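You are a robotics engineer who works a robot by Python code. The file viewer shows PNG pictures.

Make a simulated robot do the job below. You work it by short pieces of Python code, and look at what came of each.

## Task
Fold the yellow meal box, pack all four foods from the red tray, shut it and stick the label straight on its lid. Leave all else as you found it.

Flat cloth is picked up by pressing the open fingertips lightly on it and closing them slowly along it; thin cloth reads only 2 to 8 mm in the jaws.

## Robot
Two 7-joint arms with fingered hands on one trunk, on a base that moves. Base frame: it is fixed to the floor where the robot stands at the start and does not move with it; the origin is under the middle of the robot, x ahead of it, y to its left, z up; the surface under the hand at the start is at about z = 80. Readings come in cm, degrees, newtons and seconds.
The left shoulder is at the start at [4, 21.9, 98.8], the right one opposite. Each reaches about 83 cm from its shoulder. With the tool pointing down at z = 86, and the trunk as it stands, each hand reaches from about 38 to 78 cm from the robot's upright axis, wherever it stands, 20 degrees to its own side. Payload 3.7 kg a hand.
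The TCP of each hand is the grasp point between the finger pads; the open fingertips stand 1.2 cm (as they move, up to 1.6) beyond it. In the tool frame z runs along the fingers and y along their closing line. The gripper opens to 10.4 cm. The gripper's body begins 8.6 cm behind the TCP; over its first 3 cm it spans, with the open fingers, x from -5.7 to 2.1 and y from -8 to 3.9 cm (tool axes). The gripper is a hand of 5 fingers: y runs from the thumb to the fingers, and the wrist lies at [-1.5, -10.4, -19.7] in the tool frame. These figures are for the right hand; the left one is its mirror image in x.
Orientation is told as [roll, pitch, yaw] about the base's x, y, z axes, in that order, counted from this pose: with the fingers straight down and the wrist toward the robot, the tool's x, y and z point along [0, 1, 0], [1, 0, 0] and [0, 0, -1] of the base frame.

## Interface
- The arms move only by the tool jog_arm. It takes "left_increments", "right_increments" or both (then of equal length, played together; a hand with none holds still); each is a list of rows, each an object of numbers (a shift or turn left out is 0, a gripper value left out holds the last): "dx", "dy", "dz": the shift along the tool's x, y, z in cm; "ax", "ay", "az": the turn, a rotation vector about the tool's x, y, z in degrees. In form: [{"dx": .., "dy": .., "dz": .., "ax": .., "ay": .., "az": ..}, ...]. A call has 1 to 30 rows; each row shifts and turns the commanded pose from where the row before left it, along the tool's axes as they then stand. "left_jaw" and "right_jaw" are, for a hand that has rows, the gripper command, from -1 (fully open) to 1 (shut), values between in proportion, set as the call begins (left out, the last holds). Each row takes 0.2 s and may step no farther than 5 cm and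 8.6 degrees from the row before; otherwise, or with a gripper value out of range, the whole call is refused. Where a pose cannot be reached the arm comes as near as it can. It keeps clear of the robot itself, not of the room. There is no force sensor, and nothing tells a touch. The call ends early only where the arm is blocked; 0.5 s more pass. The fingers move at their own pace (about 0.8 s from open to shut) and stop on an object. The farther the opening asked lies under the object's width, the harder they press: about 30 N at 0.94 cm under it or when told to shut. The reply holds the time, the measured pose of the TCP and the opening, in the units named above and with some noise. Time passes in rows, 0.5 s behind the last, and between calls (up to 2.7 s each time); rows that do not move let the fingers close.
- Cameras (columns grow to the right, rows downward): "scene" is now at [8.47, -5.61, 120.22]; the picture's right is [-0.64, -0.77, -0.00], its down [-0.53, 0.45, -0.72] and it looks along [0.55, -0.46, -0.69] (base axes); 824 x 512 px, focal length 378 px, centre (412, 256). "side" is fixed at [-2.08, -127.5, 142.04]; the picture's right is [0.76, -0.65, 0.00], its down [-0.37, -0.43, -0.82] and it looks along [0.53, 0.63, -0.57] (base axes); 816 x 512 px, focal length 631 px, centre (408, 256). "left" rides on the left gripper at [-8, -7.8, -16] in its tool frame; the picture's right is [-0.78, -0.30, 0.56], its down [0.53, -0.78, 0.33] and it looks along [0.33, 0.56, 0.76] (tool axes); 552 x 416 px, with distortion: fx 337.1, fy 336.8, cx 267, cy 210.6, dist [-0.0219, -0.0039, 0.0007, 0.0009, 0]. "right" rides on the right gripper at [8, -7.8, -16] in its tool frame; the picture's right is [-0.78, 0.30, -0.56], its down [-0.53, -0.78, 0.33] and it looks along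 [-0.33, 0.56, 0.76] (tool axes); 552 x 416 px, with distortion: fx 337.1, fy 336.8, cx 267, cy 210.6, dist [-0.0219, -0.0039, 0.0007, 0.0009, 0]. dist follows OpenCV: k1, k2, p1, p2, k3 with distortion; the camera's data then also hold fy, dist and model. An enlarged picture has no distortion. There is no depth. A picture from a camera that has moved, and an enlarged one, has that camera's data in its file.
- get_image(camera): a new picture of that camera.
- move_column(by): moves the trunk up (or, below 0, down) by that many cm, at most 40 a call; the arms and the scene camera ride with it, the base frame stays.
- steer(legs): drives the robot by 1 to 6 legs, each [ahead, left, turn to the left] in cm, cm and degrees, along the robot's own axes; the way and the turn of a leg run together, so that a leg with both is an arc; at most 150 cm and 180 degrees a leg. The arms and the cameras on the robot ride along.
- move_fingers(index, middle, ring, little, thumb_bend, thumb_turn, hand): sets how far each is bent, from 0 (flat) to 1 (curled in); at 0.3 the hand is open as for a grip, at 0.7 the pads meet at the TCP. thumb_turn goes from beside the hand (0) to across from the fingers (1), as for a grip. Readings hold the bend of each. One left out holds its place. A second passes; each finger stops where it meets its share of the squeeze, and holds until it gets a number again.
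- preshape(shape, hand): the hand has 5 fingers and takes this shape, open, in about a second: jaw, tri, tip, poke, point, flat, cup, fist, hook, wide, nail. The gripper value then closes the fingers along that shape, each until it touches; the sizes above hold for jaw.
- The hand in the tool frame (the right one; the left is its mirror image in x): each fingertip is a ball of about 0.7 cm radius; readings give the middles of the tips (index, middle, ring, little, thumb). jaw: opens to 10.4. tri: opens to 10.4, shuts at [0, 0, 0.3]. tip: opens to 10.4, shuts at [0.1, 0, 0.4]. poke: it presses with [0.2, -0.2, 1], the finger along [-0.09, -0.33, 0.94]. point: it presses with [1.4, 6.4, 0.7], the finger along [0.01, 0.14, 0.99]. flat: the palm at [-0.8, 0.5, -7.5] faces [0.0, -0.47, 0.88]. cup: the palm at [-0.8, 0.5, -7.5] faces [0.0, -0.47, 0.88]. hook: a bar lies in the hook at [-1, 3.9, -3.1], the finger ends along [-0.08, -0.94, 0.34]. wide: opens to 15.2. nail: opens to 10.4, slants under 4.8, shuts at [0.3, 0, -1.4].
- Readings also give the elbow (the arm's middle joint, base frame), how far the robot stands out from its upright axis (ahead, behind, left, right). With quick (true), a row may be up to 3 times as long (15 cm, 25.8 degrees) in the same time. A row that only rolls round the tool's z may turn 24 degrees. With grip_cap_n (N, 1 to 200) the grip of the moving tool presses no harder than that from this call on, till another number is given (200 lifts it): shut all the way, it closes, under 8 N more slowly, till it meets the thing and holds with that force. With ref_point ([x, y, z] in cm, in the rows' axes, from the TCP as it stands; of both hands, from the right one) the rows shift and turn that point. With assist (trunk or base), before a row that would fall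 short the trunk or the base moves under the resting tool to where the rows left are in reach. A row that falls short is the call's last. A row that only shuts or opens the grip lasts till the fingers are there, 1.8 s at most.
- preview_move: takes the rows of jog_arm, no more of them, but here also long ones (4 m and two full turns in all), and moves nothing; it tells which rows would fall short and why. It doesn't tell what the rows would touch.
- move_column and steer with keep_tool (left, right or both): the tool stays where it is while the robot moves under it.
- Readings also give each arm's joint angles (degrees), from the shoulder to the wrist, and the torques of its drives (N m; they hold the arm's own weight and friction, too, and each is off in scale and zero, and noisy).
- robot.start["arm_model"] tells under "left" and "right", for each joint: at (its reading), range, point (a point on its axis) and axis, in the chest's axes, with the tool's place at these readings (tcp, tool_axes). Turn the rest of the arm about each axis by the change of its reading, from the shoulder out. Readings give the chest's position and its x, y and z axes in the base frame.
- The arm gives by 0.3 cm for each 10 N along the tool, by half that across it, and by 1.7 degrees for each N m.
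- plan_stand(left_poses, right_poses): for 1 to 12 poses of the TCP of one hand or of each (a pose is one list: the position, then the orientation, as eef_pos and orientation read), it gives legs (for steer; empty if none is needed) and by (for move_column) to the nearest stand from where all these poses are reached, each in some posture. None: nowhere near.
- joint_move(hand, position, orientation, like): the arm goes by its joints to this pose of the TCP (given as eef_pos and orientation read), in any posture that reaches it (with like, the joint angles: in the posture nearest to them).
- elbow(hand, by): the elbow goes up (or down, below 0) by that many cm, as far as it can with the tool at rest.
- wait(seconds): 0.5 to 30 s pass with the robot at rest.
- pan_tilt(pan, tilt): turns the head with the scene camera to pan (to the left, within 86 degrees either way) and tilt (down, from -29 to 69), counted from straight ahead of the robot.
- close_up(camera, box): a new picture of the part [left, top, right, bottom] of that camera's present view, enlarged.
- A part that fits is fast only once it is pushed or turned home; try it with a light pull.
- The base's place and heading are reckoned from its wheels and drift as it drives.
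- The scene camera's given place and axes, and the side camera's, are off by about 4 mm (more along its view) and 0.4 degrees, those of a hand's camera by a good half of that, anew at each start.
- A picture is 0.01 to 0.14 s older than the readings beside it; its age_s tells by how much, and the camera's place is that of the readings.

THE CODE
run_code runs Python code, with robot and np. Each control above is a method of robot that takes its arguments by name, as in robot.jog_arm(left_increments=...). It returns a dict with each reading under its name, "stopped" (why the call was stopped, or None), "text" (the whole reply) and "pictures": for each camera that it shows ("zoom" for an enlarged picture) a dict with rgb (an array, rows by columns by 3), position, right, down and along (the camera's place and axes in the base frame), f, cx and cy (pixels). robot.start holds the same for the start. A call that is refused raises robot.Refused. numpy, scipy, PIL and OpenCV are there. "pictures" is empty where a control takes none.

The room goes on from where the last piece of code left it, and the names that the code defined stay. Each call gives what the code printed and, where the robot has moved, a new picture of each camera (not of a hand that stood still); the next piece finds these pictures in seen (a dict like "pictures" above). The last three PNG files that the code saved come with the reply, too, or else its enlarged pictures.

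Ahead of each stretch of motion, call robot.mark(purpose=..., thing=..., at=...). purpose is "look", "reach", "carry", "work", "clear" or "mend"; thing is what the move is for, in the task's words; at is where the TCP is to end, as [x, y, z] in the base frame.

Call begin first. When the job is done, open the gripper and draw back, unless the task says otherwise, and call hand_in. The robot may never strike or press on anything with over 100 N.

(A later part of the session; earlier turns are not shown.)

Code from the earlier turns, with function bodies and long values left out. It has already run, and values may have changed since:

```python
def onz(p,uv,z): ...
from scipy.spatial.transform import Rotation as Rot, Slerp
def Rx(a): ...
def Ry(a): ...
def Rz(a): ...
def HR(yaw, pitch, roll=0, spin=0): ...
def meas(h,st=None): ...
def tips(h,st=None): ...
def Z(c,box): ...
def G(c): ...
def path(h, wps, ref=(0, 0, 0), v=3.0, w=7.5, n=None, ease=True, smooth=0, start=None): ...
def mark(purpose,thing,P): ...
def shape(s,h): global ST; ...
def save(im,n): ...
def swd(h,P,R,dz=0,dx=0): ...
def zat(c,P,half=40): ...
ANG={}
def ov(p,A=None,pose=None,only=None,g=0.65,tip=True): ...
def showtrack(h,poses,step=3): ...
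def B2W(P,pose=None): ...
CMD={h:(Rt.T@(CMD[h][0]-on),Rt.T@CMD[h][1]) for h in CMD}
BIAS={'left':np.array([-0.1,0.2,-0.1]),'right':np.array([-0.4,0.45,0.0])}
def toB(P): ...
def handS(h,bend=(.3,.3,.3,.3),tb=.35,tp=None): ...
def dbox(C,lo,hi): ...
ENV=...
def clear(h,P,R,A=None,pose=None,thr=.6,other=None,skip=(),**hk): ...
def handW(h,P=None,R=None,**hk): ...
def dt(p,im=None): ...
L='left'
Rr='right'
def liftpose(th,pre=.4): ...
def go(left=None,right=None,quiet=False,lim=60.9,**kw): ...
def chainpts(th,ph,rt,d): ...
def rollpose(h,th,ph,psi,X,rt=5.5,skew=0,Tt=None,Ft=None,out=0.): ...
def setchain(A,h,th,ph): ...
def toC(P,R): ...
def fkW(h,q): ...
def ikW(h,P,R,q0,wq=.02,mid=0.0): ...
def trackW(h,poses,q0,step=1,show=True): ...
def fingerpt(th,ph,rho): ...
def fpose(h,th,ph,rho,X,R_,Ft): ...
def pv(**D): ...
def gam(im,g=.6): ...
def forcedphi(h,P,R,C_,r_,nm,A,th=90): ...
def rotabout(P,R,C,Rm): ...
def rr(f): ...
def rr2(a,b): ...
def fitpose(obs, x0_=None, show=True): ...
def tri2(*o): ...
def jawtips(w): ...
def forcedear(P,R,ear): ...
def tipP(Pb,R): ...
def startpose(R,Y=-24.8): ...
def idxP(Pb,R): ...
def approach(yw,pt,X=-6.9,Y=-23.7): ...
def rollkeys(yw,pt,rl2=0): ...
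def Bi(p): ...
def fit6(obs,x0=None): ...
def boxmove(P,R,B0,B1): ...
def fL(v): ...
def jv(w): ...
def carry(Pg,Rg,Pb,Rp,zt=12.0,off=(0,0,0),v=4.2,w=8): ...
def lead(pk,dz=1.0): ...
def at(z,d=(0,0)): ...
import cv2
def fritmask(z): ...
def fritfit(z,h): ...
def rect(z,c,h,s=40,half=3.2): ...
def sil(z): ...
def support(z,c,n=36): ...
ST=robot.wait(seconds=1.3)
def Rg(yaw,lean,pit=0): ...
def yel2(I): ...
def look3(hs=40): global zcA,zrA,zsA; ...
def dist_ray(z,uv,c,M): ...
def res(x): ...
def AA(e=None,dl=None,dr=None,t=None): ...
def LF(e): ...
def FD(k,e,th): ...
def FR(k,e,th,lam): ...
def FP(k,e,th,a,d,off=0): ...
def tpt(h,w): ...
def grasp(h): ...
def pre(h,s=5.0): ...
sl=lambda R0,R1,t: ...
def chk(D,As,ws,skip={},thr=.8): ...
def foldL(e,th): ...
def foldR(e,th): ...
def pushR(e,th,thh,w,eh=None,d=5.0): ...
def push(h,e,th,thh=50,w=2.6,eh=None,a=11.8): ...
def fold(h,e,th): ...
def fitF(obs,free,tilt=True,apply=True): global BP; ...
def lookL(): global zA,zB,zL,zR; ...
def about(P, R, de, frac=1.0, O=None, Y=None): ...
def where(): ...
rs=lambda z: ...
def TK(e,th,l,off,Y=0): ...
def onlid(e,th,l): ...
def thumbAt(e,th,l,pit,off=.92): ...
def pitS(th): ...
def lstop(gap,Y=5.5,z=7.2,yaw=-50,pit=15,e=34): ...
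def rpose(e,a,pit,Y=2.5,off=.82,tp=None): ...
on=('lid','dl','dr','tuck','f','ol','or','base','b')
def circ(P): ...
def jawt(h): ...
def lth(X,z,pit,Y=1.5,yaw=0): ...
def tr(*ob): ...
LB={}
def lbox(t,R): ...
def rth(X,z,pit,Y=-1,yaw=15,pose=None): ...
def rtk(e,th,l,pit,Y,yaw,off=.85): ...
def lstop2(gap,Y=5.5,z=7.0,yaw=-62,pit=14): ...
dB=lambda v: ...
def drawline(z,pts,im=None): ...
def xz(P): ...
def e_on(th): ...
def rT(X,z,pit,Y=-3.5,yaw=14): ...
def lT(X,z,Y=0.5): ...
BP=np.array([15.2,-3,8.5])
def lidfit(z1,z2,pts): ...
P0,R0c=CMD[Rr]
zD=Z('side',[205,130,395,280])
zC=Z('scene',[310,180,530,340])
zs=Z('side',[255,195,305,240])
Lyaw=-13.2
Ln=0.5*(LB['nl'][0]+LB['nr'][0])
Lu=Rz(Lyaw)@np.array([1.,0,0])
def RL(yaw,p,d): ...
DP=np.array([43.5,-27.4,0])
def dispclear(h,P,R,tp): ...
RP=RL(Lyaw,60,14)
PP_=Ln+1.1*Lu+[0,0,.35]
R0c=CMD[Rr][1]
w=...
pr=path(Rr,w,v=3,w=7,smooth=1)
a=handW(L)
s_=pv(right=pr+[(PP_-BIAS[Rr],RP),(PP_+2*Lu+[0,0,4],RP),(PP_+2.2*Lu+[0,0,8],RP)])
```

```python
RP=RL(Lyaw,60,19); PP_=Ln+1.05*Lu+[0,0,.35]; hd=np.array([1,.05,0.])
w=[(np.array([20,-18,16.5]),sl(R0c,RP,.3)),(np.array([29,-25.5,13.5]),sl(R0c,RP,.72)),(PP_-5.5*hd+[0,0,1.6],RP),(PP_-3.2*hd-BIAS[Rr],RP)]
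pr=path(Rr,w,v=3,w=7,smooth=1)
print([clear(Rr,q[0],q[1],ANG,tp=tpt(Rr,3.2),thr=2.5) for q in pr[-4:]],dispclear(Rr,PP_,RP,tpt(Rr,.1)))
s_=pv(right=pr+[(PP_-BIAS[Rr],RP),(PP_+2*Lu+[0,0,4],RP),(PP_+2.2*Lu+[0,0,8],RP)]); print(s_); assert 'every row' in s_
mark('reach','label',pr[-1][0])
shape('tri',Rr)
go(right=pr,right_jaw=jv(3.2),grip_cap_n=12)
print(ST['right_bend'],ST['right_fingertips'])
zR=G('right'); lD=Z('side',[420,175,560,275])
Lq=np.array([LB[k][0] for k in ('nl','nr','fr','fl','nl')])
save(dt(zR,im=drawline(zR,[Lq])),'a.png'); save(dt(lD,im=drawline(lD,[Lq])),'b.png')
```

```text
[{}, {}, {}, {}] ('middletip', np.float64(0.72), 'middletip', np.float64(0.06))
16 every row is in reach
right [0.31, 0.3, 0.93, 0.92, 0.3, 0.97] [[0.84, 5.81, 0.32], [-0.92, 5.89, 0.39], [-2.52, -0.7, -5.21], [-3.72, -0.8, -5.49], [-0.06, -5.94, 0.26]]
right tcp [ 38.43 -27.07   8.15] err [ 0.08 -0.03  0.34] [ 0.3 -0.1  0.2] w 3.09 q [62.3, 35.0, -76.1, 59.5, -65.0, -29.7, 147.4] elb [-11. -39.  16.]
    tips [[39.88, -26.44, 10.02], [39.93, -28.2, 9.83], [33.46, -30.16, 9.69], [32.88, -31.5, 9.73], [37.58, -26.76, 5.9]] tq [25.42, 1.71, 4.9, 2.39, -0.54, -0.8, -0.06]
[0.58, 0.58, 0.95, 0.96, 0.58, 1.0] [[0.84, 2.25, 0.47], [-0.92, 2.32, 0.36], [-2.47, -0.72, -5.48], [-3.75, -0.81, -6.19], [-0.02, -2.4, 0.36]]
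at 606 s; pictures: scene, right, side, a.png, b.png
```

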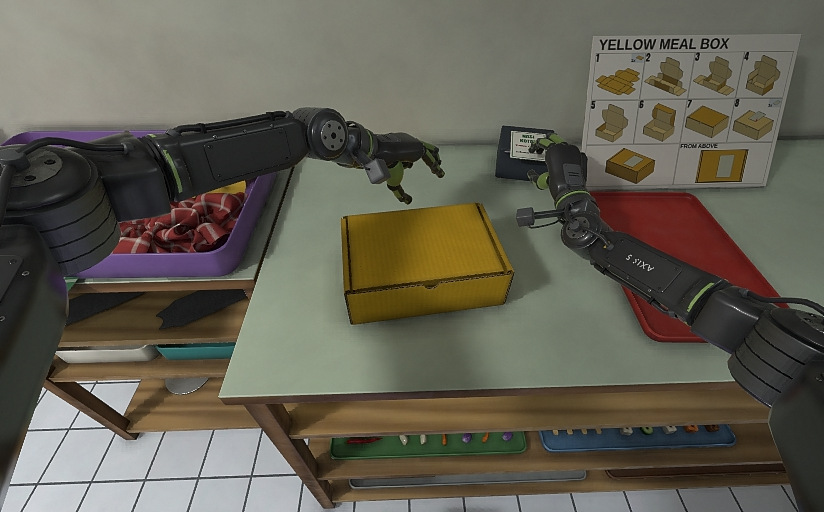

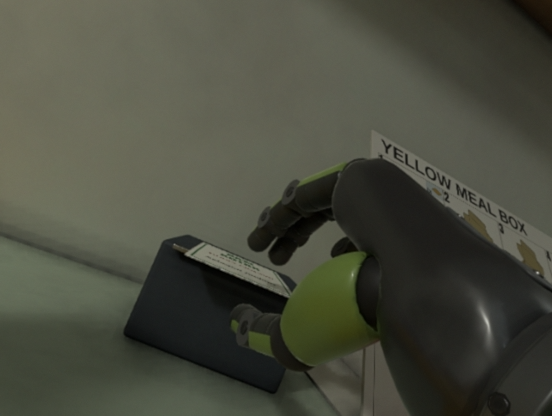

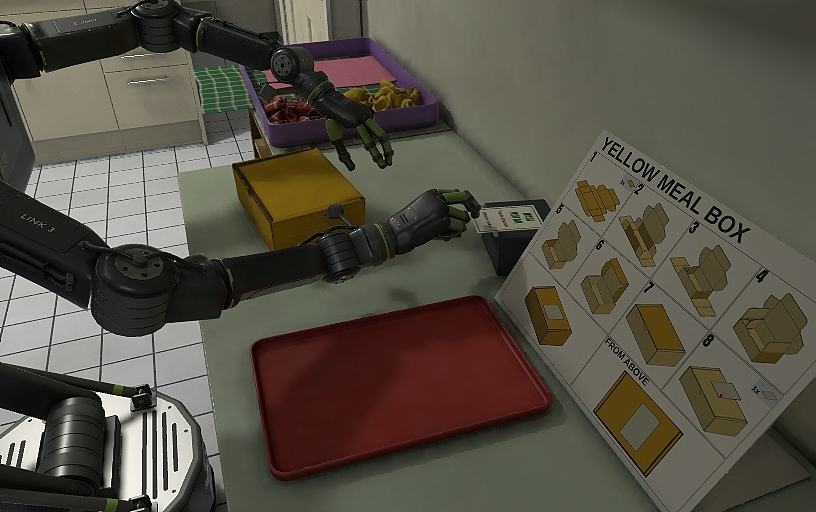

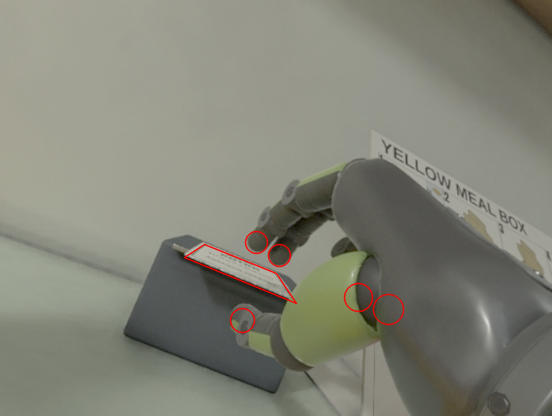

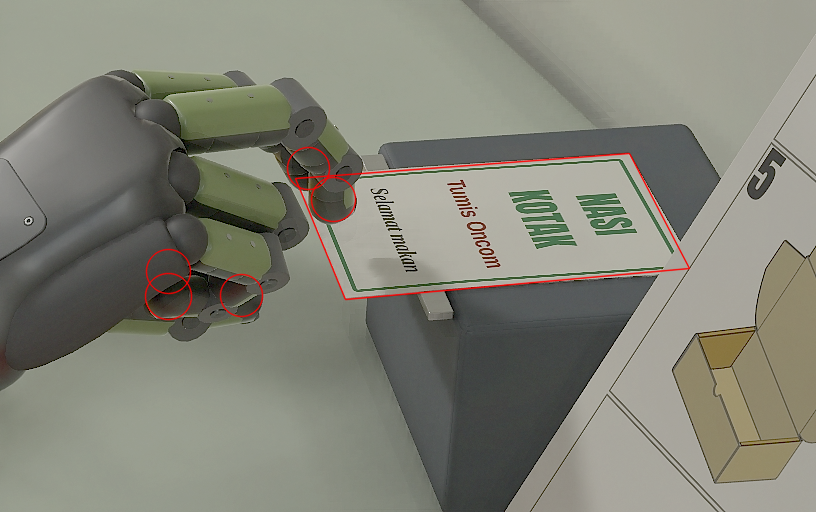

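```python
BIAS[Rr]=np.array([.05,-.03,.32]); PP_=Ln+1.05*Lu+[0,-.08,.4]
pr=path(Rr,[(PP_-BIAS[Rr],RP)],v=1.3)
mark('reach','label',pr[-1][0])
go(right=pr)
go(right=[CMD[Rr]],right_jaw=1.0,grip_cap_n=12)
print(ST['right_bend'],ST['right_fingertips'])
zR=Z('right',[150,190,350,360]); lD=Z('side',[440,180,560,265]); lL=G('left')
save(dt(zR,im=drawline(zR,[Lq])),'a.png'); save(dt(lD,im=drawline(lD,[Lq])),'b.png'); zl=zat('left',Ln+3*Lu,70); save(dt(zl,im=drawline(zl,[Lq])),'c.png')
```

```text
right tcp [ 41.33 -27.01   7.66] err [ 0.03 -0.07  0.12] [ 0.3 -0.1  0. ] w 3.09 q [65.5, 28.5, -79.3, 46.1, -74.3, -27.8, 160.3] elb [ -9. -36.  16.]
    tips [[42.78, -26.38, 9.53], [42.82, -28.14, 9.34], [36.34, -30.08, 9.2], [35.75, -31.42, 9.24], [40.48, -26.69, 5.41]] tq [26.1, 1.62, 4.1, 2.0, -0.45, -1.02, -0.07]
right tcp [ 41.06 -27.03   7.89] err [-0.24 -0.1   0.35] [ 0.4 -0.3  0.1] w 0.0 q [65.6, 28.5, -79.2, 46.2, -74.3, -27.9, 160.2] elb [ -9. -36.  16.]
    tips [[41.65, -26.11, 8.19], [41.87, -28.0, 8.3], [36.0, -30.17, 9.53], [35.34, -31.31, 9.56], [40.91, -26.92, 7.0]] tq [22.27, 1.08, 3.01, 1.1, -0.4, -0.18, -0.06]
[0.69, 0.69, 0.96, 0.97, 0.71, 1.0] [[0.92, 0.44, 0.5], [-0.94, 0.87, 0.39], [-2.5, -0.64, -5.61], [-3.58, -0.8, -6.35], [-0.04, -0.86, 0.3]]
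at 609 s; pictures: scene, right, side, a.png, b.png, c.png
```

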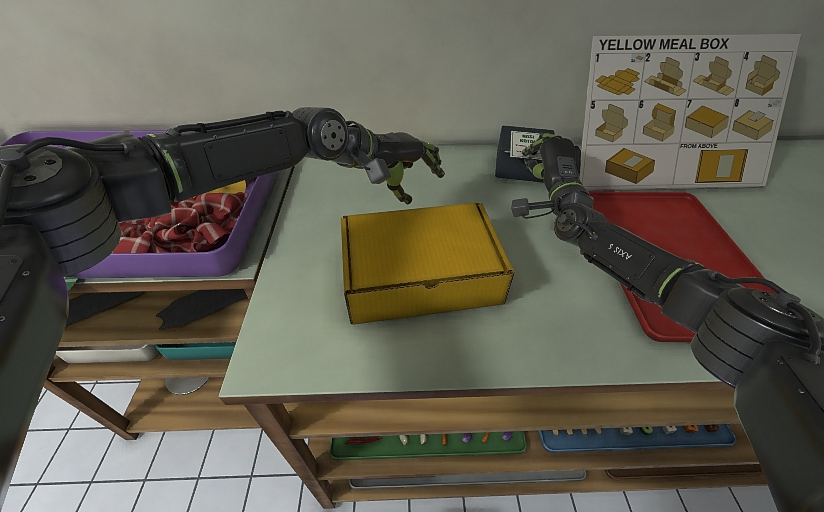

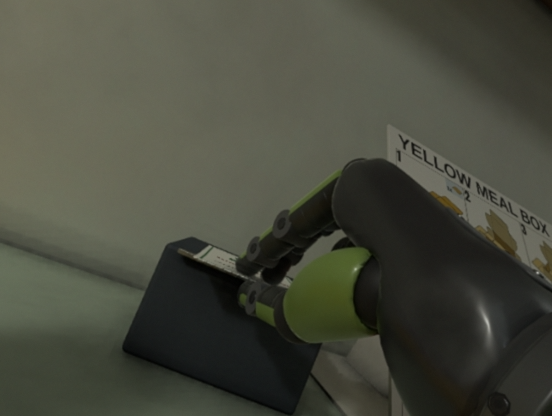

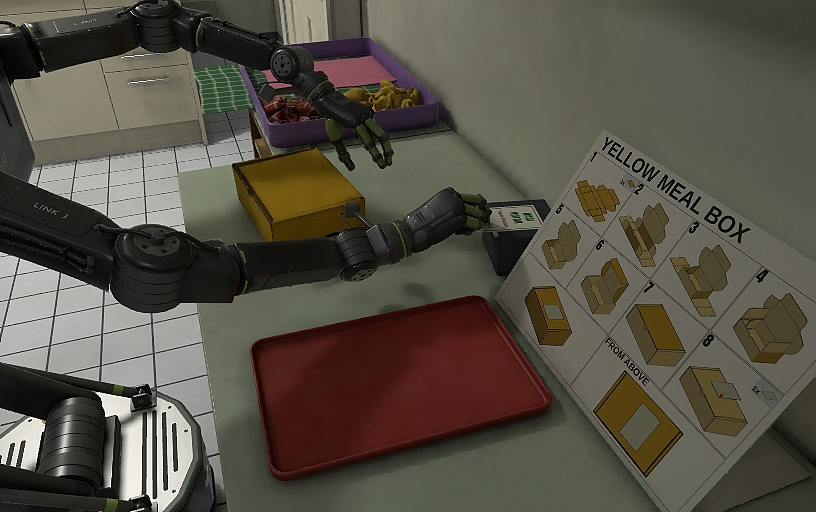

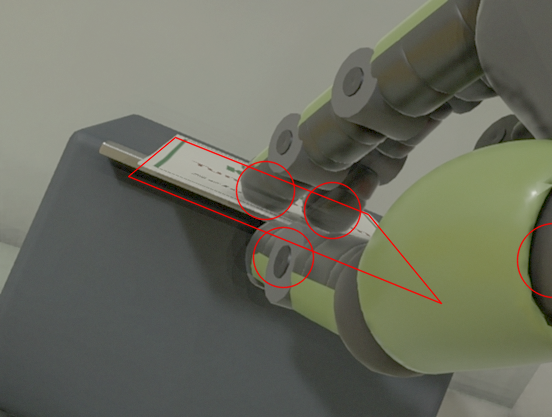

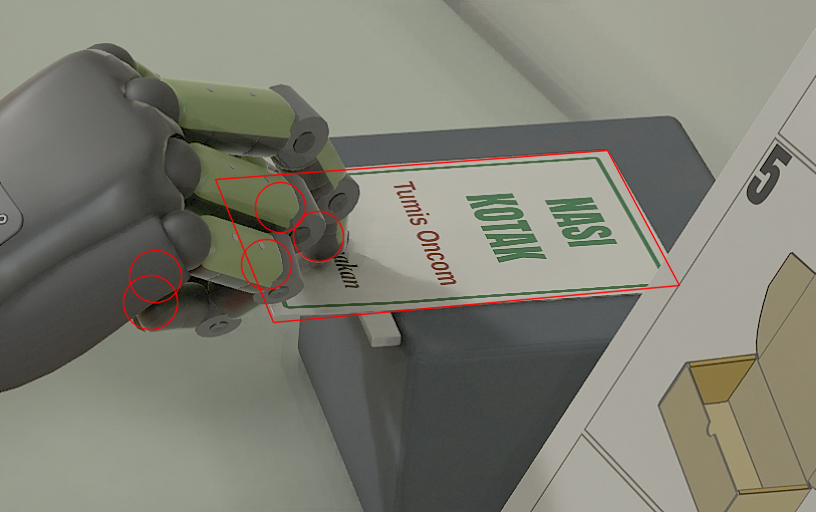

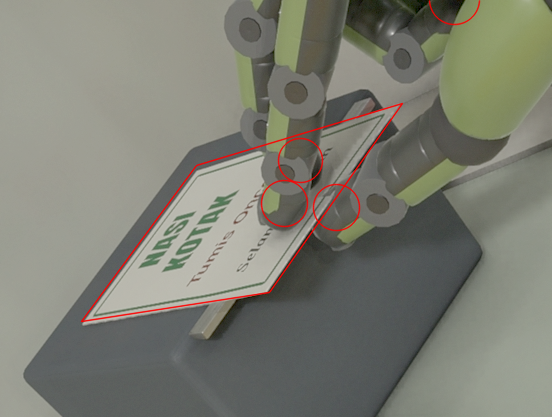

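```python
P0=CMD[Rr][0]+np.array([-.2,0,.1])
w=[(P0+x*Lu+[0,0,h],RP) for x,h in [(.05,.5),(.2,1.4),(.5,2.6),(.95,3.9),(1.4,5.1),(1.7,6.2),(1.7,7.2)]]
print([round(swd(Rr,*q),1) for q in w])
mark('carry','label',w[-1][0])
go(right=w)
print(ST['right_bend'],ST['right_fingertips'])
zR=Z('right',[130,170,350,360]); lD=Z('side',[440,150,580,265]); zl=zat('left',Ln+4*Lu+[0,0,4],90)
save(dt(zR,im=gam(zR['rgb'])),'a.png'); save(dt(lD,im=drawline(lD,[Lq])),'b.png'); save(dt(zl,im=drawline(zl,[Lq])),'c.png')
```

```text
[np.float64(57.6), np.float64(57.4), np.float64(57.3), np.float64(57.4), np.float64(57.5), np.float64(57.5), np.float64(57.2)]
right tcp [ 42.39 -27.52  14.74] err [-0.37 -0.2  -0.1 ] [ 0.2 -0.1  0. ] w 0.0 q [70.7, 30.9, -75.4, 50.9, -61.3, -21.5, 145.3] elb [ -8. -37.  19.]
    tips [[42.85, -26.57, 14.92], [43.0, -28.4, 15.02], [36.57, -30.81, 17.12], [36.16, -32.07, 17.11], [42.23, -27.48, 14.12]] tq [27.83, 0.51, 4.63, 1.85, -0.43, -0.76, -0.08]
[0.71, 0.71, 1.0, 1.0, 0.71, 1.0] [[0.94, 0.27, 0.44], [-0.85, 0.64, 0.29], [-2.49, -0.38, -6.63], [-3.71, -0.44, -7.15], [-0.05, -0.62, 0.16]]
at 611 s; pictures: scene, right, side, a.png, b.png, c.png
```

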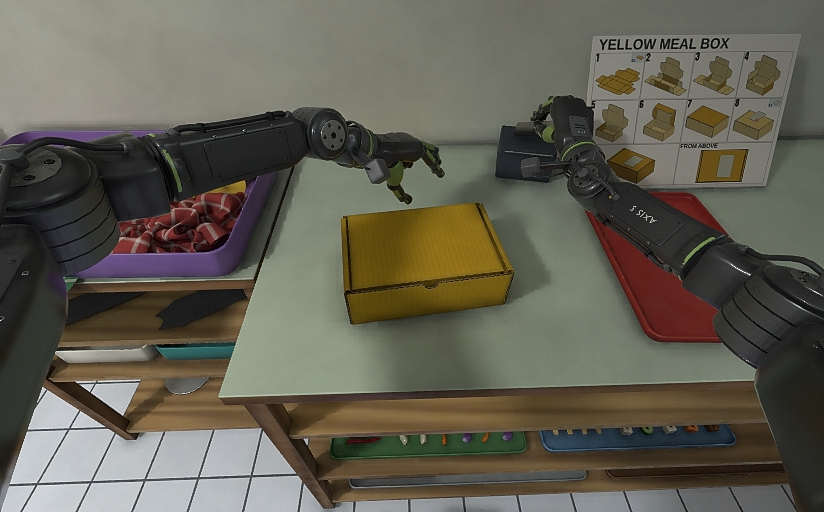

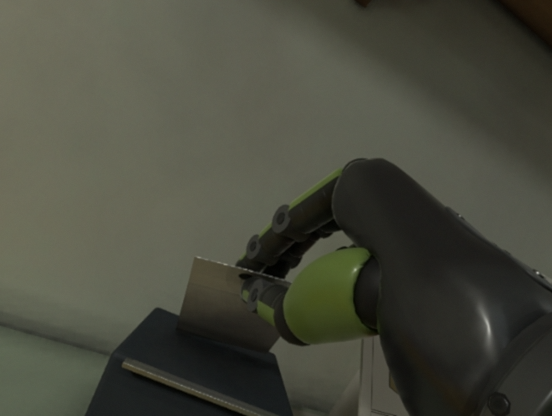

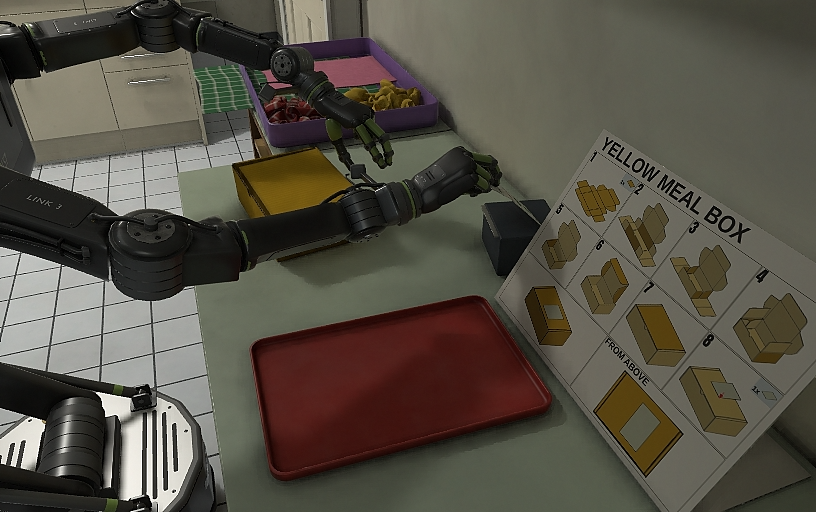

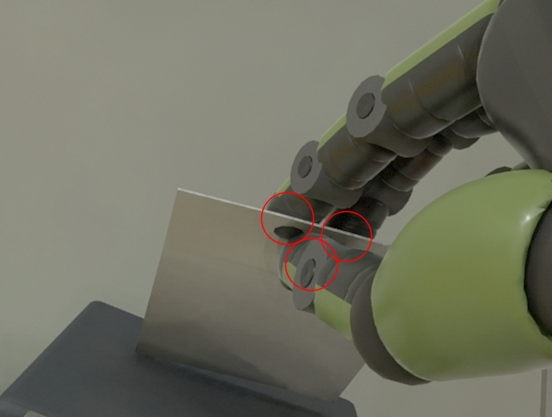

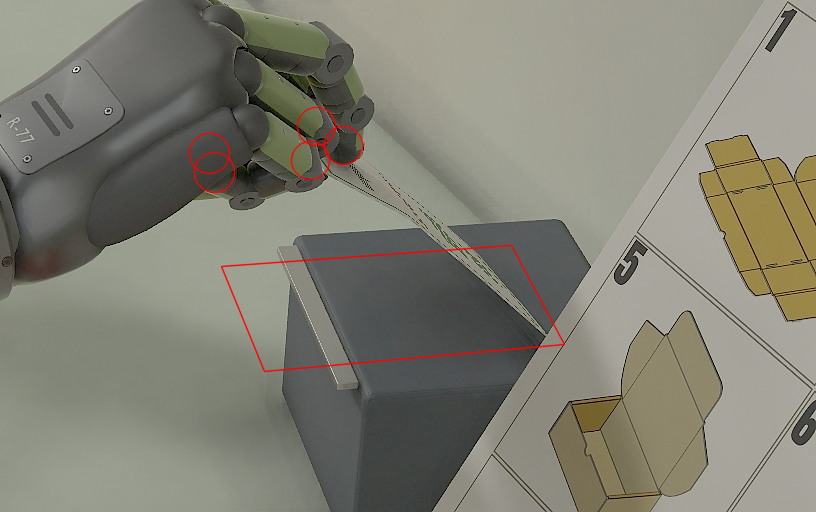

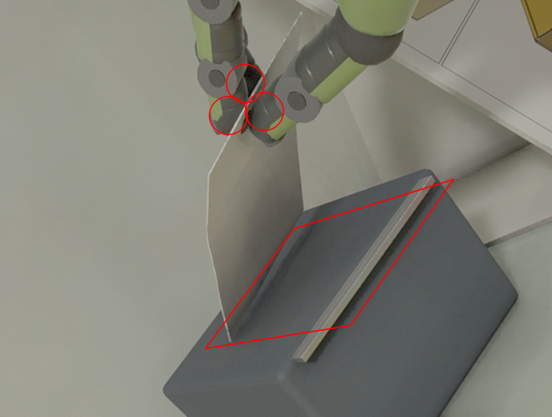

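```python
c={}
c['nl']=tr((zR,(178,188)),(zl,(208,175)))
c['fl']=tr((zR,(136,352)),(zl,(230,342)))
c['fr']=tr((zR,(340,398)),(zl,(303,210)),(lD,(547,335)))
c['nr']=tr((zl,(303,11)),(lD,(327,172)))
P,R=meas(Rr)
for k,v in c.items(): print(k,v[0].round(2),v[1],((v[0]-P)@R).round(2))
z5=zat('left',P,30); save(gam(z5['rgb']),'a.png')
z6=zat('scene',P+[2,2,-3],30); save(gam(z6['rgb']),'b.png')
```

```text
nl [ 42.29 -23.46  14.6 ] [0.14, 0.14] [ 3.98 -0.65  0.52]
fl [ 51.   -25.82   7.34] [0.11, 0.11] [-0.08 -2.43 11.22]
fr [ 49.4  -33.15   8.38] [0.23, 0.26, 0.07] [-7.01 -1.44  8.36]
nr [ 41.06 -30.83  15.39] [0.14, 0.14] [-3.06  0.31 -1.91]
at 611 s; pictures: a.png, b.png
```

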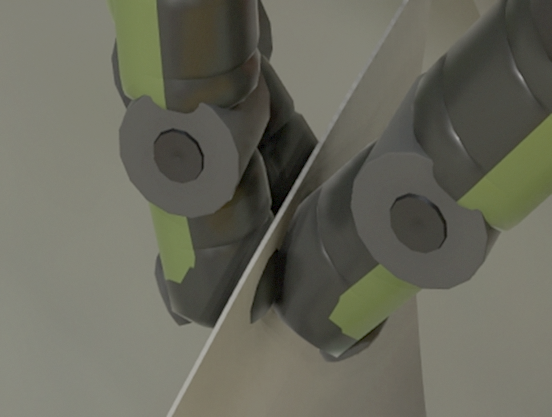

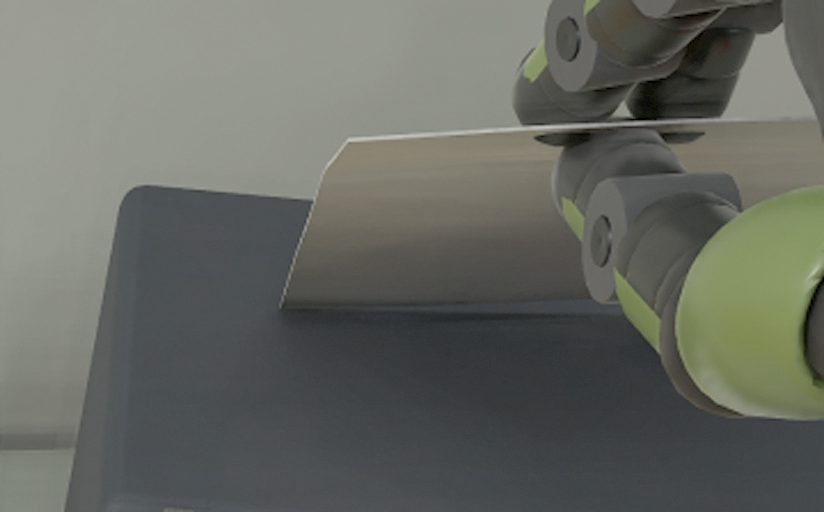

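```python
wd=(c['nl'][0]-c['nr'][0]+c['fl'][0]-c['fr'][0])@R; wd/=np.linalg.norm(wd)
ch=(c['fl'][0]+c['fr'][0]-c['nl'][0]-c['nr'][0])@R; ch-=wd*(ch@wd); ch/=np.linalg.norm(ch)
FT=np.c_[ch,wd,np.cross(ch,wd)]; nmid=(0.5*(c['nl'][0]+c['nr'][0])-P)@R; print(FT.round(2),nmid.round(2))
def labpose(X,Y,z,inc,yaw=0,roll=0):
    F=Rz(BP[2]+yaw)@Rx(roll)@Ry(inc); Rh=F@FT.T; return B2W([X,Y,z])-Rh@nmid-BIAS[Rr],Rh
BIAS[Rr]=np.array([-.2,-.05,0.])
for inc in (24,27,30):
    q=labpose(-4.4,0,10.4,inc); print(inc,'z',q[1][:,2].round(2),'swd',round(swd(Rr,*q),1),clear(Rr,q[0],q[1],ANG,tp=ST['right_fingertips'],thr=2.5))
qe=labpose(-3.9,0,16.0,28); P0=CMD[Rr][0]
w=[(P0+[-.3,0,3.5],RP),(P0+[-5,.5,6],sl(RP,qe[1],.15)),(np.array([24,-23,20.5]),sl(RP,qe[1],.5)),(np.array([14,-12,19]),sl(RP,qe[1],.85)),qe]
pr=path(Rr,w,v=2.8,w=6,smooth=2); a=handW(L)
for i,q in enumerate(pr):
    C,r=handW(Rr,*q,tp=ST['right_fingertips']); Lc=q[0]+np.array([(c[k][0]-P)@R for k in c])@q[1].T
    print(i,clear(Rr,q[0],q[1],ANG,tp=ST['right_fingertips'],thr=2.5),round((np.linalg.norm(C[:,None]-a[0][None],axis=2)-r[:,None]-a[1][None]).min(),1),round((np.linalg.norm(Lc[:,None]-a[0][None],axis=2)-a[1][None]).min(),1),Lc[:,2].min().round(1),end='; ')
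low=path(Rr,[labpose(-4.4,0,10.4,28)],start=pr[-1],n=3)
print(pv(right=pr+low)); showtrack(Rr,pr+low,3)
```

```text
[[-0.37  0.93  0.06]
 [-0.15 -0.13  0.98]
 [ 0.92  0.35  0.19]] [ 0.46 -0.17 -0.69]
24 z [ 0.86  0.47 -0.2 ] swd 37.2 {'f:ring': 2.25, 'f:ringtip': 2.04, 'f:little': 2.07, 'f:littletip': 1.84, 'f:thenar': 0.38, 'f:thumb1': 0.21, 'f:thumb': 2.45, 'f:palm': 2.39, 'lid:indextip': 2.29, 'lid:middletip': 2.29, 'lid:thenar': 1.67, 'lid:thumb1': 0.68, 'lid:thumb': 0.7, 'lid:thumbtip': 1.29, 'tuck:thenar': 1.7, 'tuck:thumb1': 0.61, 'tuck:thumb': 1.3, 'table:flange': 2.34, 'table:wrist': -0.18}
27 z [ 0.85  0.47 -0.25] swd 36.3 {'f:ring': 2.45, 'f:ringtip': 2.27, 'f:little': 2.28, 'f:littletip': 2.08, 'f:thenar': 0.64, 'f:thumb1': 0.45, 'f:thumb': 2.42, 'lid:indextip': 2.24, 'lid:middletip': 2.21, 'lid:thenar': 1.88, 'lid:thumb1': 0.76, 'lid:thumb': 0.76, 'lid:thumbtip': 1.25, 'tuck:thenar': 1.91, 'tuck:thumb1': 0.75, 'tuck:thumb': 1.31, 'table:wrist': 0.88}
30 z [ 0.83  0.46 -0.29] swd 35.5 {'f:little': 2.5, 'f:littletip': 2.32, 'f:thenar': 0.9, 'f:thumb1': 0.68, 'f:thumb': 2.4, 'lid:indextip': 2.18, 'lid:middletip': 2.13, 'lid:thenar': 2.1, 'lid:thumb1': 0.82, 'lid:thumb': 0.82, 'lid:thumbtip': 1.21, 'tuck:thenar': 2.11, 'tuck:thumb1': 0.86, 'tuck:thumb': 1.32, 'table:wrist': 1.94}
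0 {} 13.7 19.6 9.1; 1 {} 14.5 19.6 10.9; 2 {} 15.9 19.1 12.4; 3 {} 17.3 18.2 13.4; 4 {} 18.3 17.2 13.7; 5 {} 18.2 16.2 13.9; 6 {} 17.6 15.2 14.0; 7 {} 17.0 13.3 14.0; 8 {} 16.3 11.4 14.0; 9 {} 15.4 9.4 13.9; 10 {} 14.4 7.6 13.8; 11 {} 13.7 6.1 13.7; 12 {} 13.2 5.3 13.5; 13 {} 11.5 5.2 13.2; 14 {} 9.4 4.6 12.6; 15 {} 7.5 3.1 11.9; 16 {} 6.2 2.8 11.2; 17 {} 5.4 3.5 10.6; 21 every row is in reach
0 [ 72.  32. -76.  53. -55. -21. 139.] elb [ -8. -37.  20.] wr [ 20. -30.  17.] e 0.0 swd 56.4
3 [ 74.  44. -78.  75. -41. -27. 129.] elb [-12. -43.  21.] wr [ 15. -31.  20.] e 0.0 swd 50.8
6 [ 69.  55. -78.  97. -42. -34. 129.] elb [-17. -47.  21.] wr [  7. -30.  19.] e 0.0 swd 43.5
9 [ 64.  61. -78. 113. -45. -42. 129.] elb [-19. -48.  21.] wr [  1. -27.  17.] e 0.0 swd 37.2
12 [ 60.  58. -80. 123. -49. -52. 125.] elb [-19. -48.  19.] wr [ -4. -23.  16.] e 0.0 swd 32.7
15 [ 56.  48. -83. 125. -55. -59. 121.] elb [-16. -44.  15.] wr [ -7. -17.  13.] e 0.0 swd 32.0
18 [ 53.  41. -86. 120. -61. -61. 121.] elb [-15. -41.  13.] wr [ -7. -13.  10.] e 0.0 swd 33.9
20 [ 49.  40. -88. 115. -68. -62. 126.] elb [-16. -41.  11.] wr [ -7. -13.   5.] e 0.0 swd 36.0
at 611 s; pictures: scene, side
```

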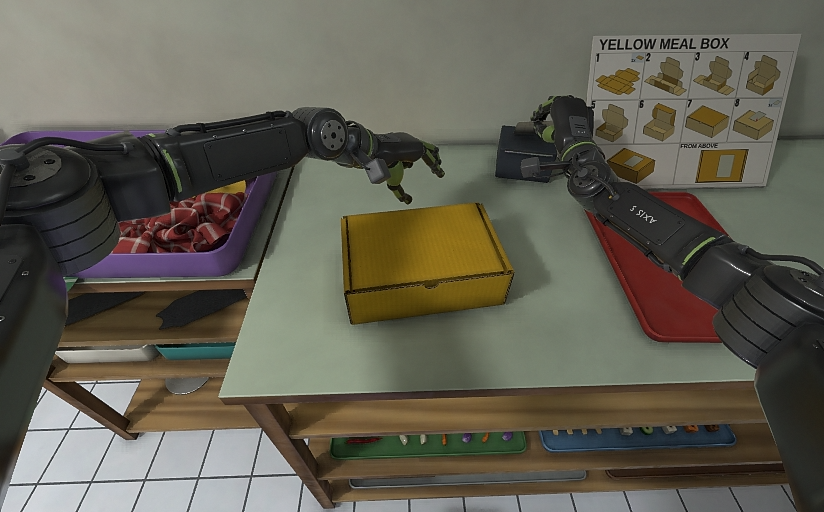

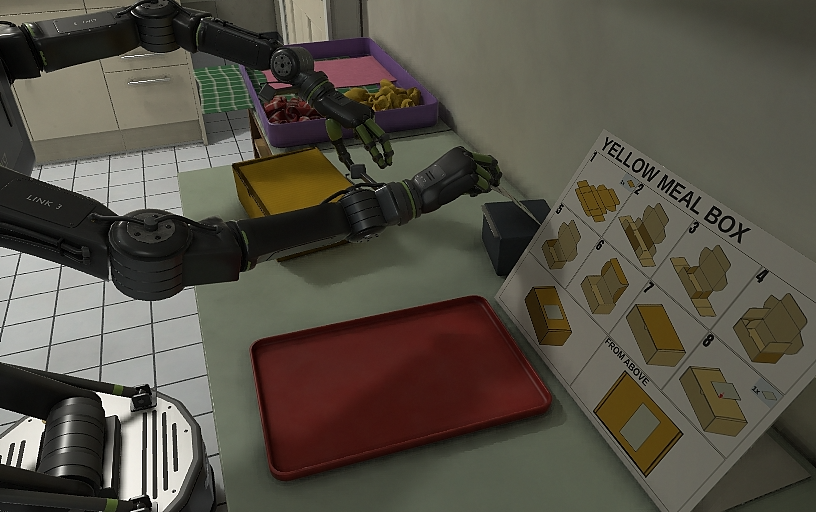

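```python
qe=labpose(-3.7,0,17.3,31)
w=[(P0+[-.3,0,3.5],RP),(P0+[-5,.5,6.3],sl(RP,qe[1],.15)),(np.array([24,-23,21]),sl(RP,qe[1],.5)),(np.array([14,-12,20]),sl(RP,qe[1],.85)),qe]
pr=path(Rr,w,v=2.8,w=6,smooth=2)
mark('carry','label',qe[0])
go(right=pr)
P,R=meas(Rr); LT={k:(c[k][0]-meas(Rr)[0]) for k in c}
zR=Z('right',[100,170,400,400]); lD=Z('side',[240,105,370,215]); zl=G('left'); zC=Z('scene',[340,180,510,300])
save(gam(zR['rgb']),'a.png'); save(gam(lD['rgb']),'b.png'); save(gam(zC['rgb']),'c.png')
```

```text
right tcp [12.62 -3.57 17.49] err [-0.24 -0.04  0.36] [-0.2 -0.1 -0.2] w 0.0 q [59.8, 41.6, -87.3, 124.6, -49.5, -63.6, 115.8] elb [-13. -42.  16.]
    tips [[12.71, -2.56, 17.83], [13.36, -4.27, 17.6], [7.95, -8.8, 18.59], [7.98, -10.11, 18.4], [12.57, -3.43, 16.77]] tq [17.0, 1.32, 4.9, 3.57, -1.17, -0.12, 0.0]
at 615 s; pictures: scene, right, side, a.png, b.png, c.png
```

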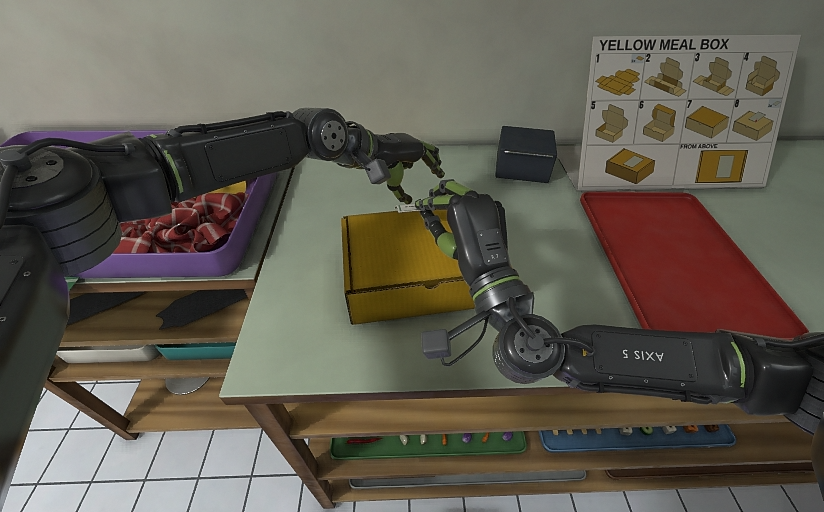

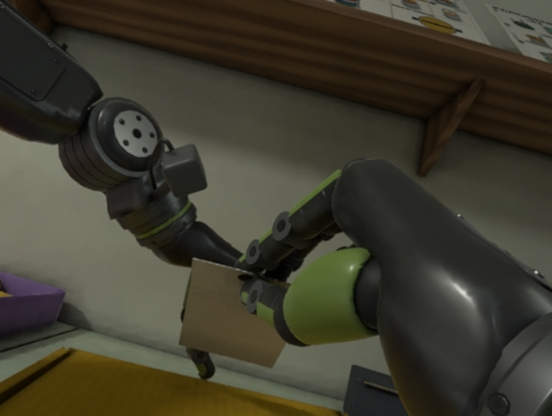

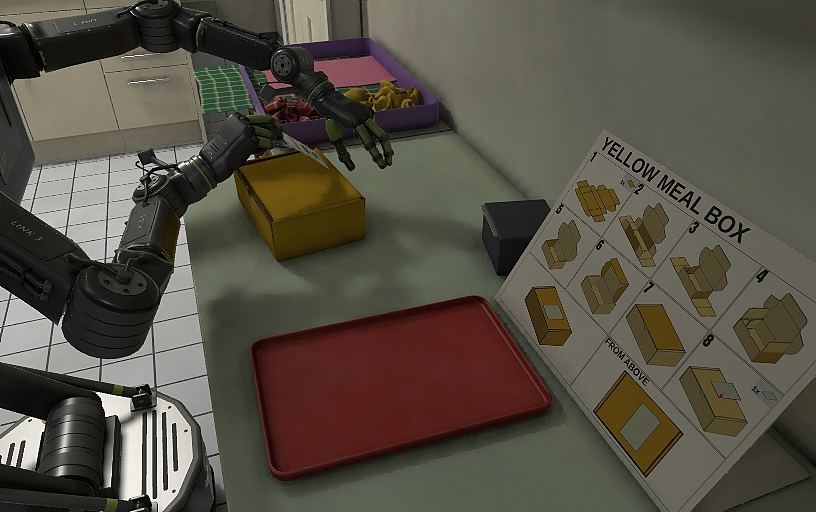

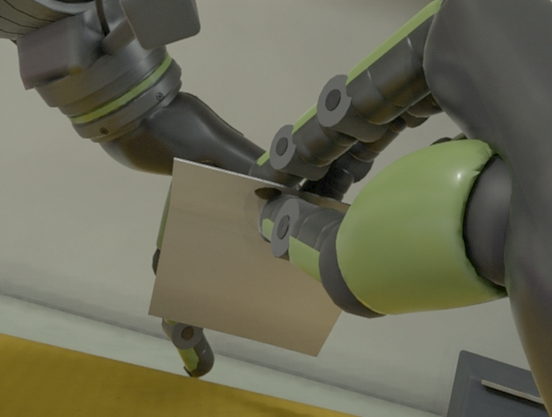

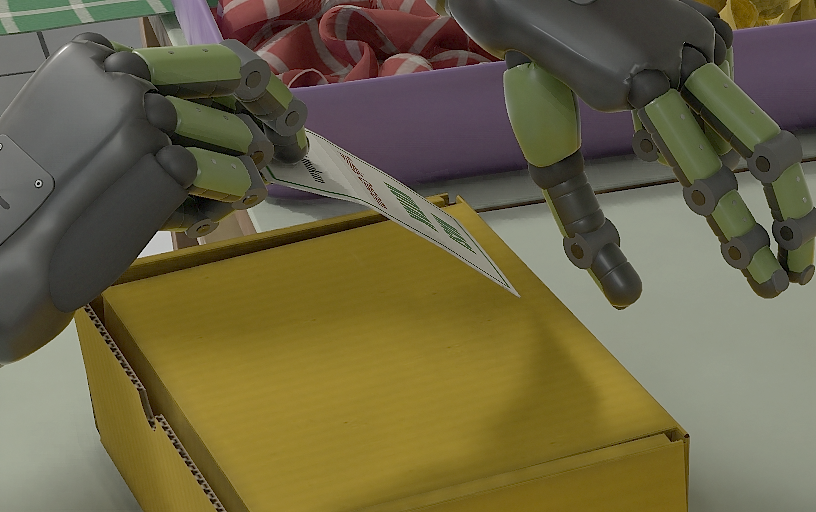

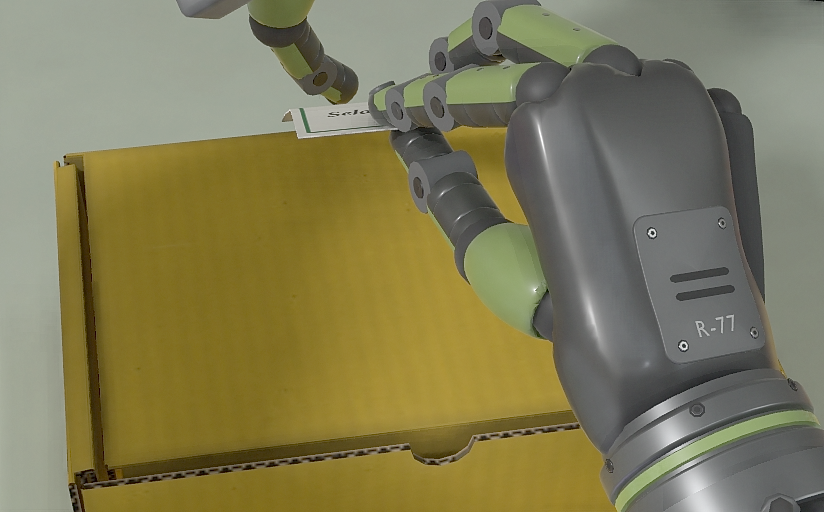

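```python
zl=G('left'); save(gam(zl['rgb']),'a.png')
c2={}
c2['nl']=tr((zR,(174,158)),(zC,(298,138)))
c2['fl']=tr((zR,(149,314)),(zC,(281,123)))
c2['fr']=tr((zR,(316,357)),(lD,(520,297)))
for k,v in c2.items(): print(k,toB(v[0]).round(2),v[1])
print('lid',[toB(onz(zC,uv,z)).round(2) for uv,z in [((82,153),8.05),((107,467),7.7)]],[toB(onz(lD,uv,z)).round(2) for uv,z in [((103,291),7.7),((452,206),8.05),((675,425),8.05)]])
zl2=zat('left',B2W([1,0,13]),140); save(gam(zl2['rgb']),'b.png')
```

```text
nl [-3.57  3.89 17.68] [0.04, 0.04]
fl [ 5.48  3.42 11.09] [0.06, 0.06]
fr [ 5.31 -4.19 11.  ] [0.01, 0.01]
lid [array([ 8.66, 11.2 ,  8.05]), array([-7.48, 11.17,  7.7 ])] [array([-7.33, 10.67,  7.7 ]), array([ 8.05, 10.89,  8.05]), array([  8.46, -11.32,   8.05])]
at 615 s; pictures: a.png, b.png
```

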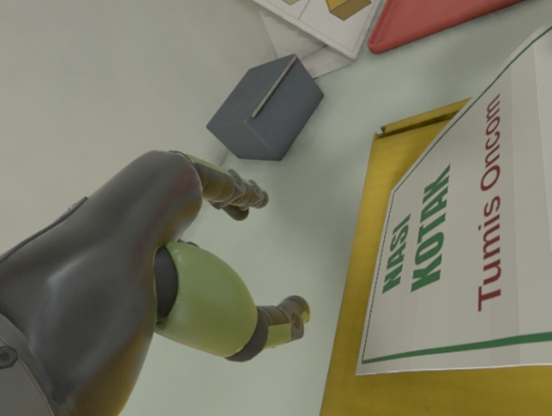

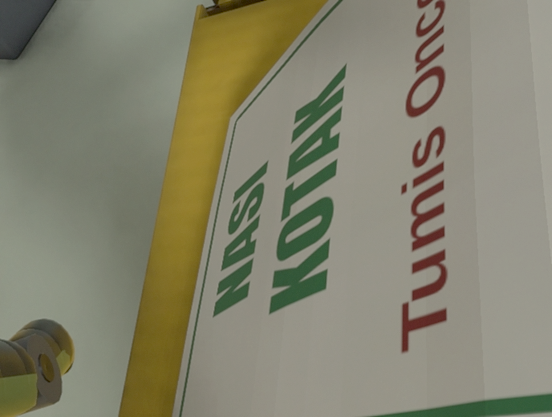

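```python
c2['fl']=tr((zR,(149,314)),(zC,(281,123)),(zl,(356,375)))
c2['fr']=tr((zR,(316,357)),(lD,(520,297)),(zl2,(231,118)))
c2['nr']=tr((zR,(420,222)),(lD,(264,177)))
for k,v in c2.items(): print(k,toB(v[0]).round(2),v[1])
print('hinge by left cam',[toB(onz(zl,uv,8.05)).round(2) for uv in [(374,136),(320,415)]])
print('hinge by right cam',[toB(onz(zR,uv,8.05)).round(2) for uv in [(0,333),(330,414)]])
print('hinge scene',[toB(onz(zC,uv,8.05)).round(2) for uv in [(82,153),(505,127)]],'front',[toB(onz(zC,uv,7.7)).round(2) for uv in [(107,467),(560,415)]])
print(toB(meas(Rr)[0]),(c2['nl'][0]-meas(Rr)[0])@meas(Rr)[1])
```

```text
nl [-3.57  3.89 17.68] [0.04, 0.04]
fl [ 5.45  3.45 11.09] [0.09, 0.03, 0.06]
fr [ 5.26 -4.14 10.96] [0.08, 0.07, 0.12]
nr [-3.97 -4.02 17.82] [0.05, 0.05]
hinge by left cam [array([  8.34, -11.53,   8.05]), array([8.45, 4.77, 8.05])]
hinge by right cam [array([8.75, 9.69, 8.05]), array([ 7.96, -6.19,  8.05])]
hinge scene [array([ 8.66, 11.2 ,  8.05]), array([ 7.5 , -5.92,  8.05])] front [array([-7.48, 11.17,  7.7 ]), array([-7.72, -4.33,  7.7 ])]
[-2.94 -0.19 17.49] [ 4.01 -0.59  0.79]
at 615 s; pictures: none, as the robot has not moved
```

```python
def topv(z,h,half=(11,14),s=28):
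    xs=np.arange(half[0],-half[0],-1/s); ys=np.arange(half[1],-half[1],-1/s); YY,XX=np.meshgrid(ys,xs)
    hh=h(XX) if callable(h) else h+0*XX
    P=np.stack([XX,YY,hh],-1).reshape(-1,3)@Rz(BP[2]).T+[BP[0],BP[1],0]
    d=P-z['position']; u=z['cx']+z['f']*(d@z['right'])/(d@z['along']); v=z['cy']+z['f']*(d@z['down'])/(d@z['along'])
    im=cv2.remap(gam(z['rgb']),(u-.5).reshape(XX.shape).astype(np.float32),(v-.5).reshape(XX.shape).astype(np.float32),cv2.INTER_LINEAR)
    px=lambda X,Y:(int(round((half[1]-Y)*s)),int(round((half[0]-X)*s)))
    return im,px
zC2=Z('scene',[330,190,520,330]); zD2=Z('side',[220,135,380,265])
hl=lambda X: 8.05-(8.8-X)*.022
for nme,z in (('a.png',zC2),('b.png',zD2)):
    im,px=topv(z,hl)
    for X in (-8.7,-7.35,8.8): cv2.line(im,px(X,14),px(X,-14),(0,0,255),1)
    for Y in (-12.45,-11.25,11.25,12.45): cv2.line(im,px(11,Y),px(-11,Y),(0,0,255),1)
    save(im,nme)
```

```text
at 615 s; pictures: a.png, b.png
```

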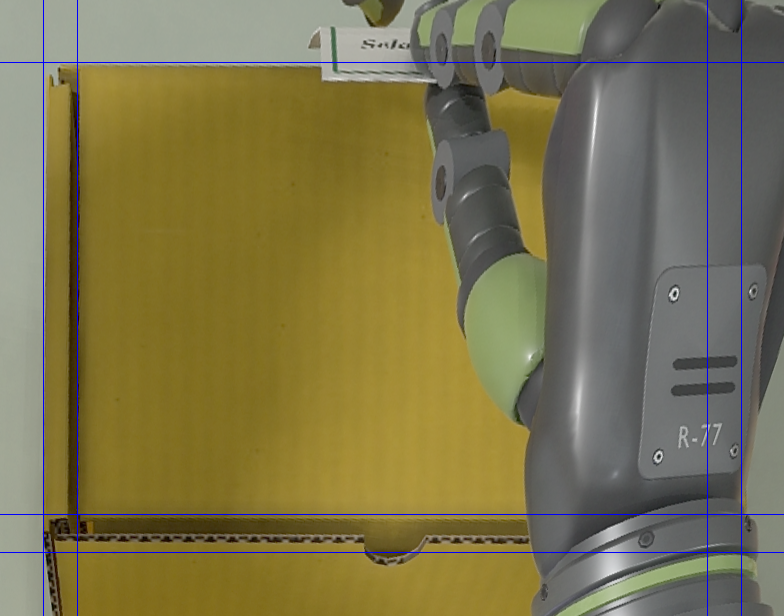

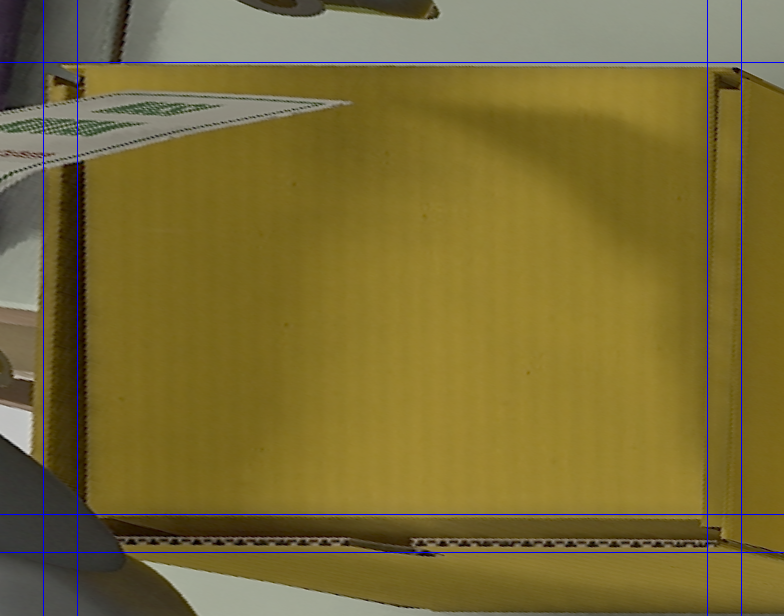

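```python
P,R=meas(Rr); BIAS[Rr]=P-CMD[Rr][0]; Rc=CMD[Rr][1]
Fm=0.5*(c2['fl'][0]+c2['fr'][0]); Q=Rz(BP[2])@Rz(1.9)@Rx(-.7)@Rz(-BP[2])
nm_=(c2['nl'][0]-P)@R-3.8*((c2['nl'][0]-c2['nr'][0])/np.linalg.norm(c2['nl'][0]-c2['nr'][0]))@R
R1=Q@Rc
def farat(X,Y,z): return B2W([X,Y,z])+Q@(P-Fm)-BIAS[Rr],R1
def nearat(X,Y,z): return B2W([X,Y,z])-Q@R@nm_-BIAS[Rr],R1
q1=farat(6.2,-.05,8.15); n1=toB(q1[0]+BIAS[Rr]+Q@R@nm_); print(n1)
Yn=0.5*(n1[1]-.05)
pr=[farat(5.6,-.25,10.5),farat(6.0,-.1,9.3),farat(6.2,-.05,8.4),nearat(n1[0]-.25,n1[1],n1[2]-.75),nearat(-3.8,Yn,13.3),nearat(-4.3,Yn,12.2),nearat(-4.65,Yn,11.2),nearat(-4.8,Yn,10.75)]
pr[0]=(pr[0][0],sl(Rc,R1,.5))
print(clear(Rr,pr[-1][0]+BIAS[Rr],R1,ANG,tp=ST['right_fingertips'],thr=1.6))
BIAS[L]=np.array([-.06,.25,-.15]); tl=np.array(ST['left_fingertips']); RS=CMD[L][1]; print(toB(tips(L)[4]),tl[4])
pl=[CMD[L]]*3+path(L,[lT(10.9,10.2,Y=.2),lT(8.6,11.2,Y=0)],n=5,smooth=1)
s_=pv(left=pl,right=pr); print(s_); assert 'every row' in s_
mark('carry','label',pr[-1][0])
go(left=pl,right=pr)
zl=G('left'); lD=Z('side',[240,125,370,225]); zC=Z('scene',[340,190,510,310])
tg=np.array([B2W([X,Y,hl(X)]) for X,Y in [(-5.15,3.75),(6.25,3.75),(6.25,-3.85),(-5.15,-3.85),(-5.15,3.75)]])
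save(dt(zl,im=drawline(zl,[tg])),'a.png'); save(dt(lD,im=drawline(lD,[tg])),'b.png'); save(dt(zC,im=drawline(zC,[tg])),'c.png')
```

```text
[-2.93  0.16 14.86]
{'f:thenar': 1.48, 'f:thumb1': 0.92, 'lid:thumb1': 1.06, 'lid:thumb': 1.06, 'lid:thumbtip': 1.39, 'tuck:thumb1': 1.07, 'tuck:thumb': 1.2}
[11.35  0.37  8.04] [-0.38 -2.23  0.34]
8 every row is in reach
left tcp [25.52 -3.42 12.16] err [-0.09  0.07 -0.2 ] [0.3 0.1 0.1] w 6.28 q [101.5, 20.8, -110.0, 72.5, 110.5, -23.8, -6.4] elb [-3. 31. 33.]
    tips [[28.35, -8.15, 13.5], [29.77, -7.16, 13.55], [26.05, 0.09, 18.21], [26.83, 0.95, 18.7], [23.99, -2.04, 11.16]] tq [15.82, 0.42, 6.67, -1.49, 0.09, 1.01, 0.16]
right tcp [11.69 -3.64 10.16] err [-0.14  0.04  0.02] [ 0.1  0.  -0.3] w 0.0 q [52.0, 41.6, -90.9, 117.8, -63.6, -61.6, 125.4] elb [-16. -42.  13.]
    tips [[11.67, -2.66, 10.47], [12.5, -4.31, 10.44], [7.19, -9.0, 11.31], [7.27, -10.32, 11.13], [11.59, -3.38, 9.38]] tq [17.05, 0.74, 4.83, 3.88, -1.13, -0.31, 0.04]
at 617 s; pictures: scene, right, left, side, a.png, b.png, c.png
```

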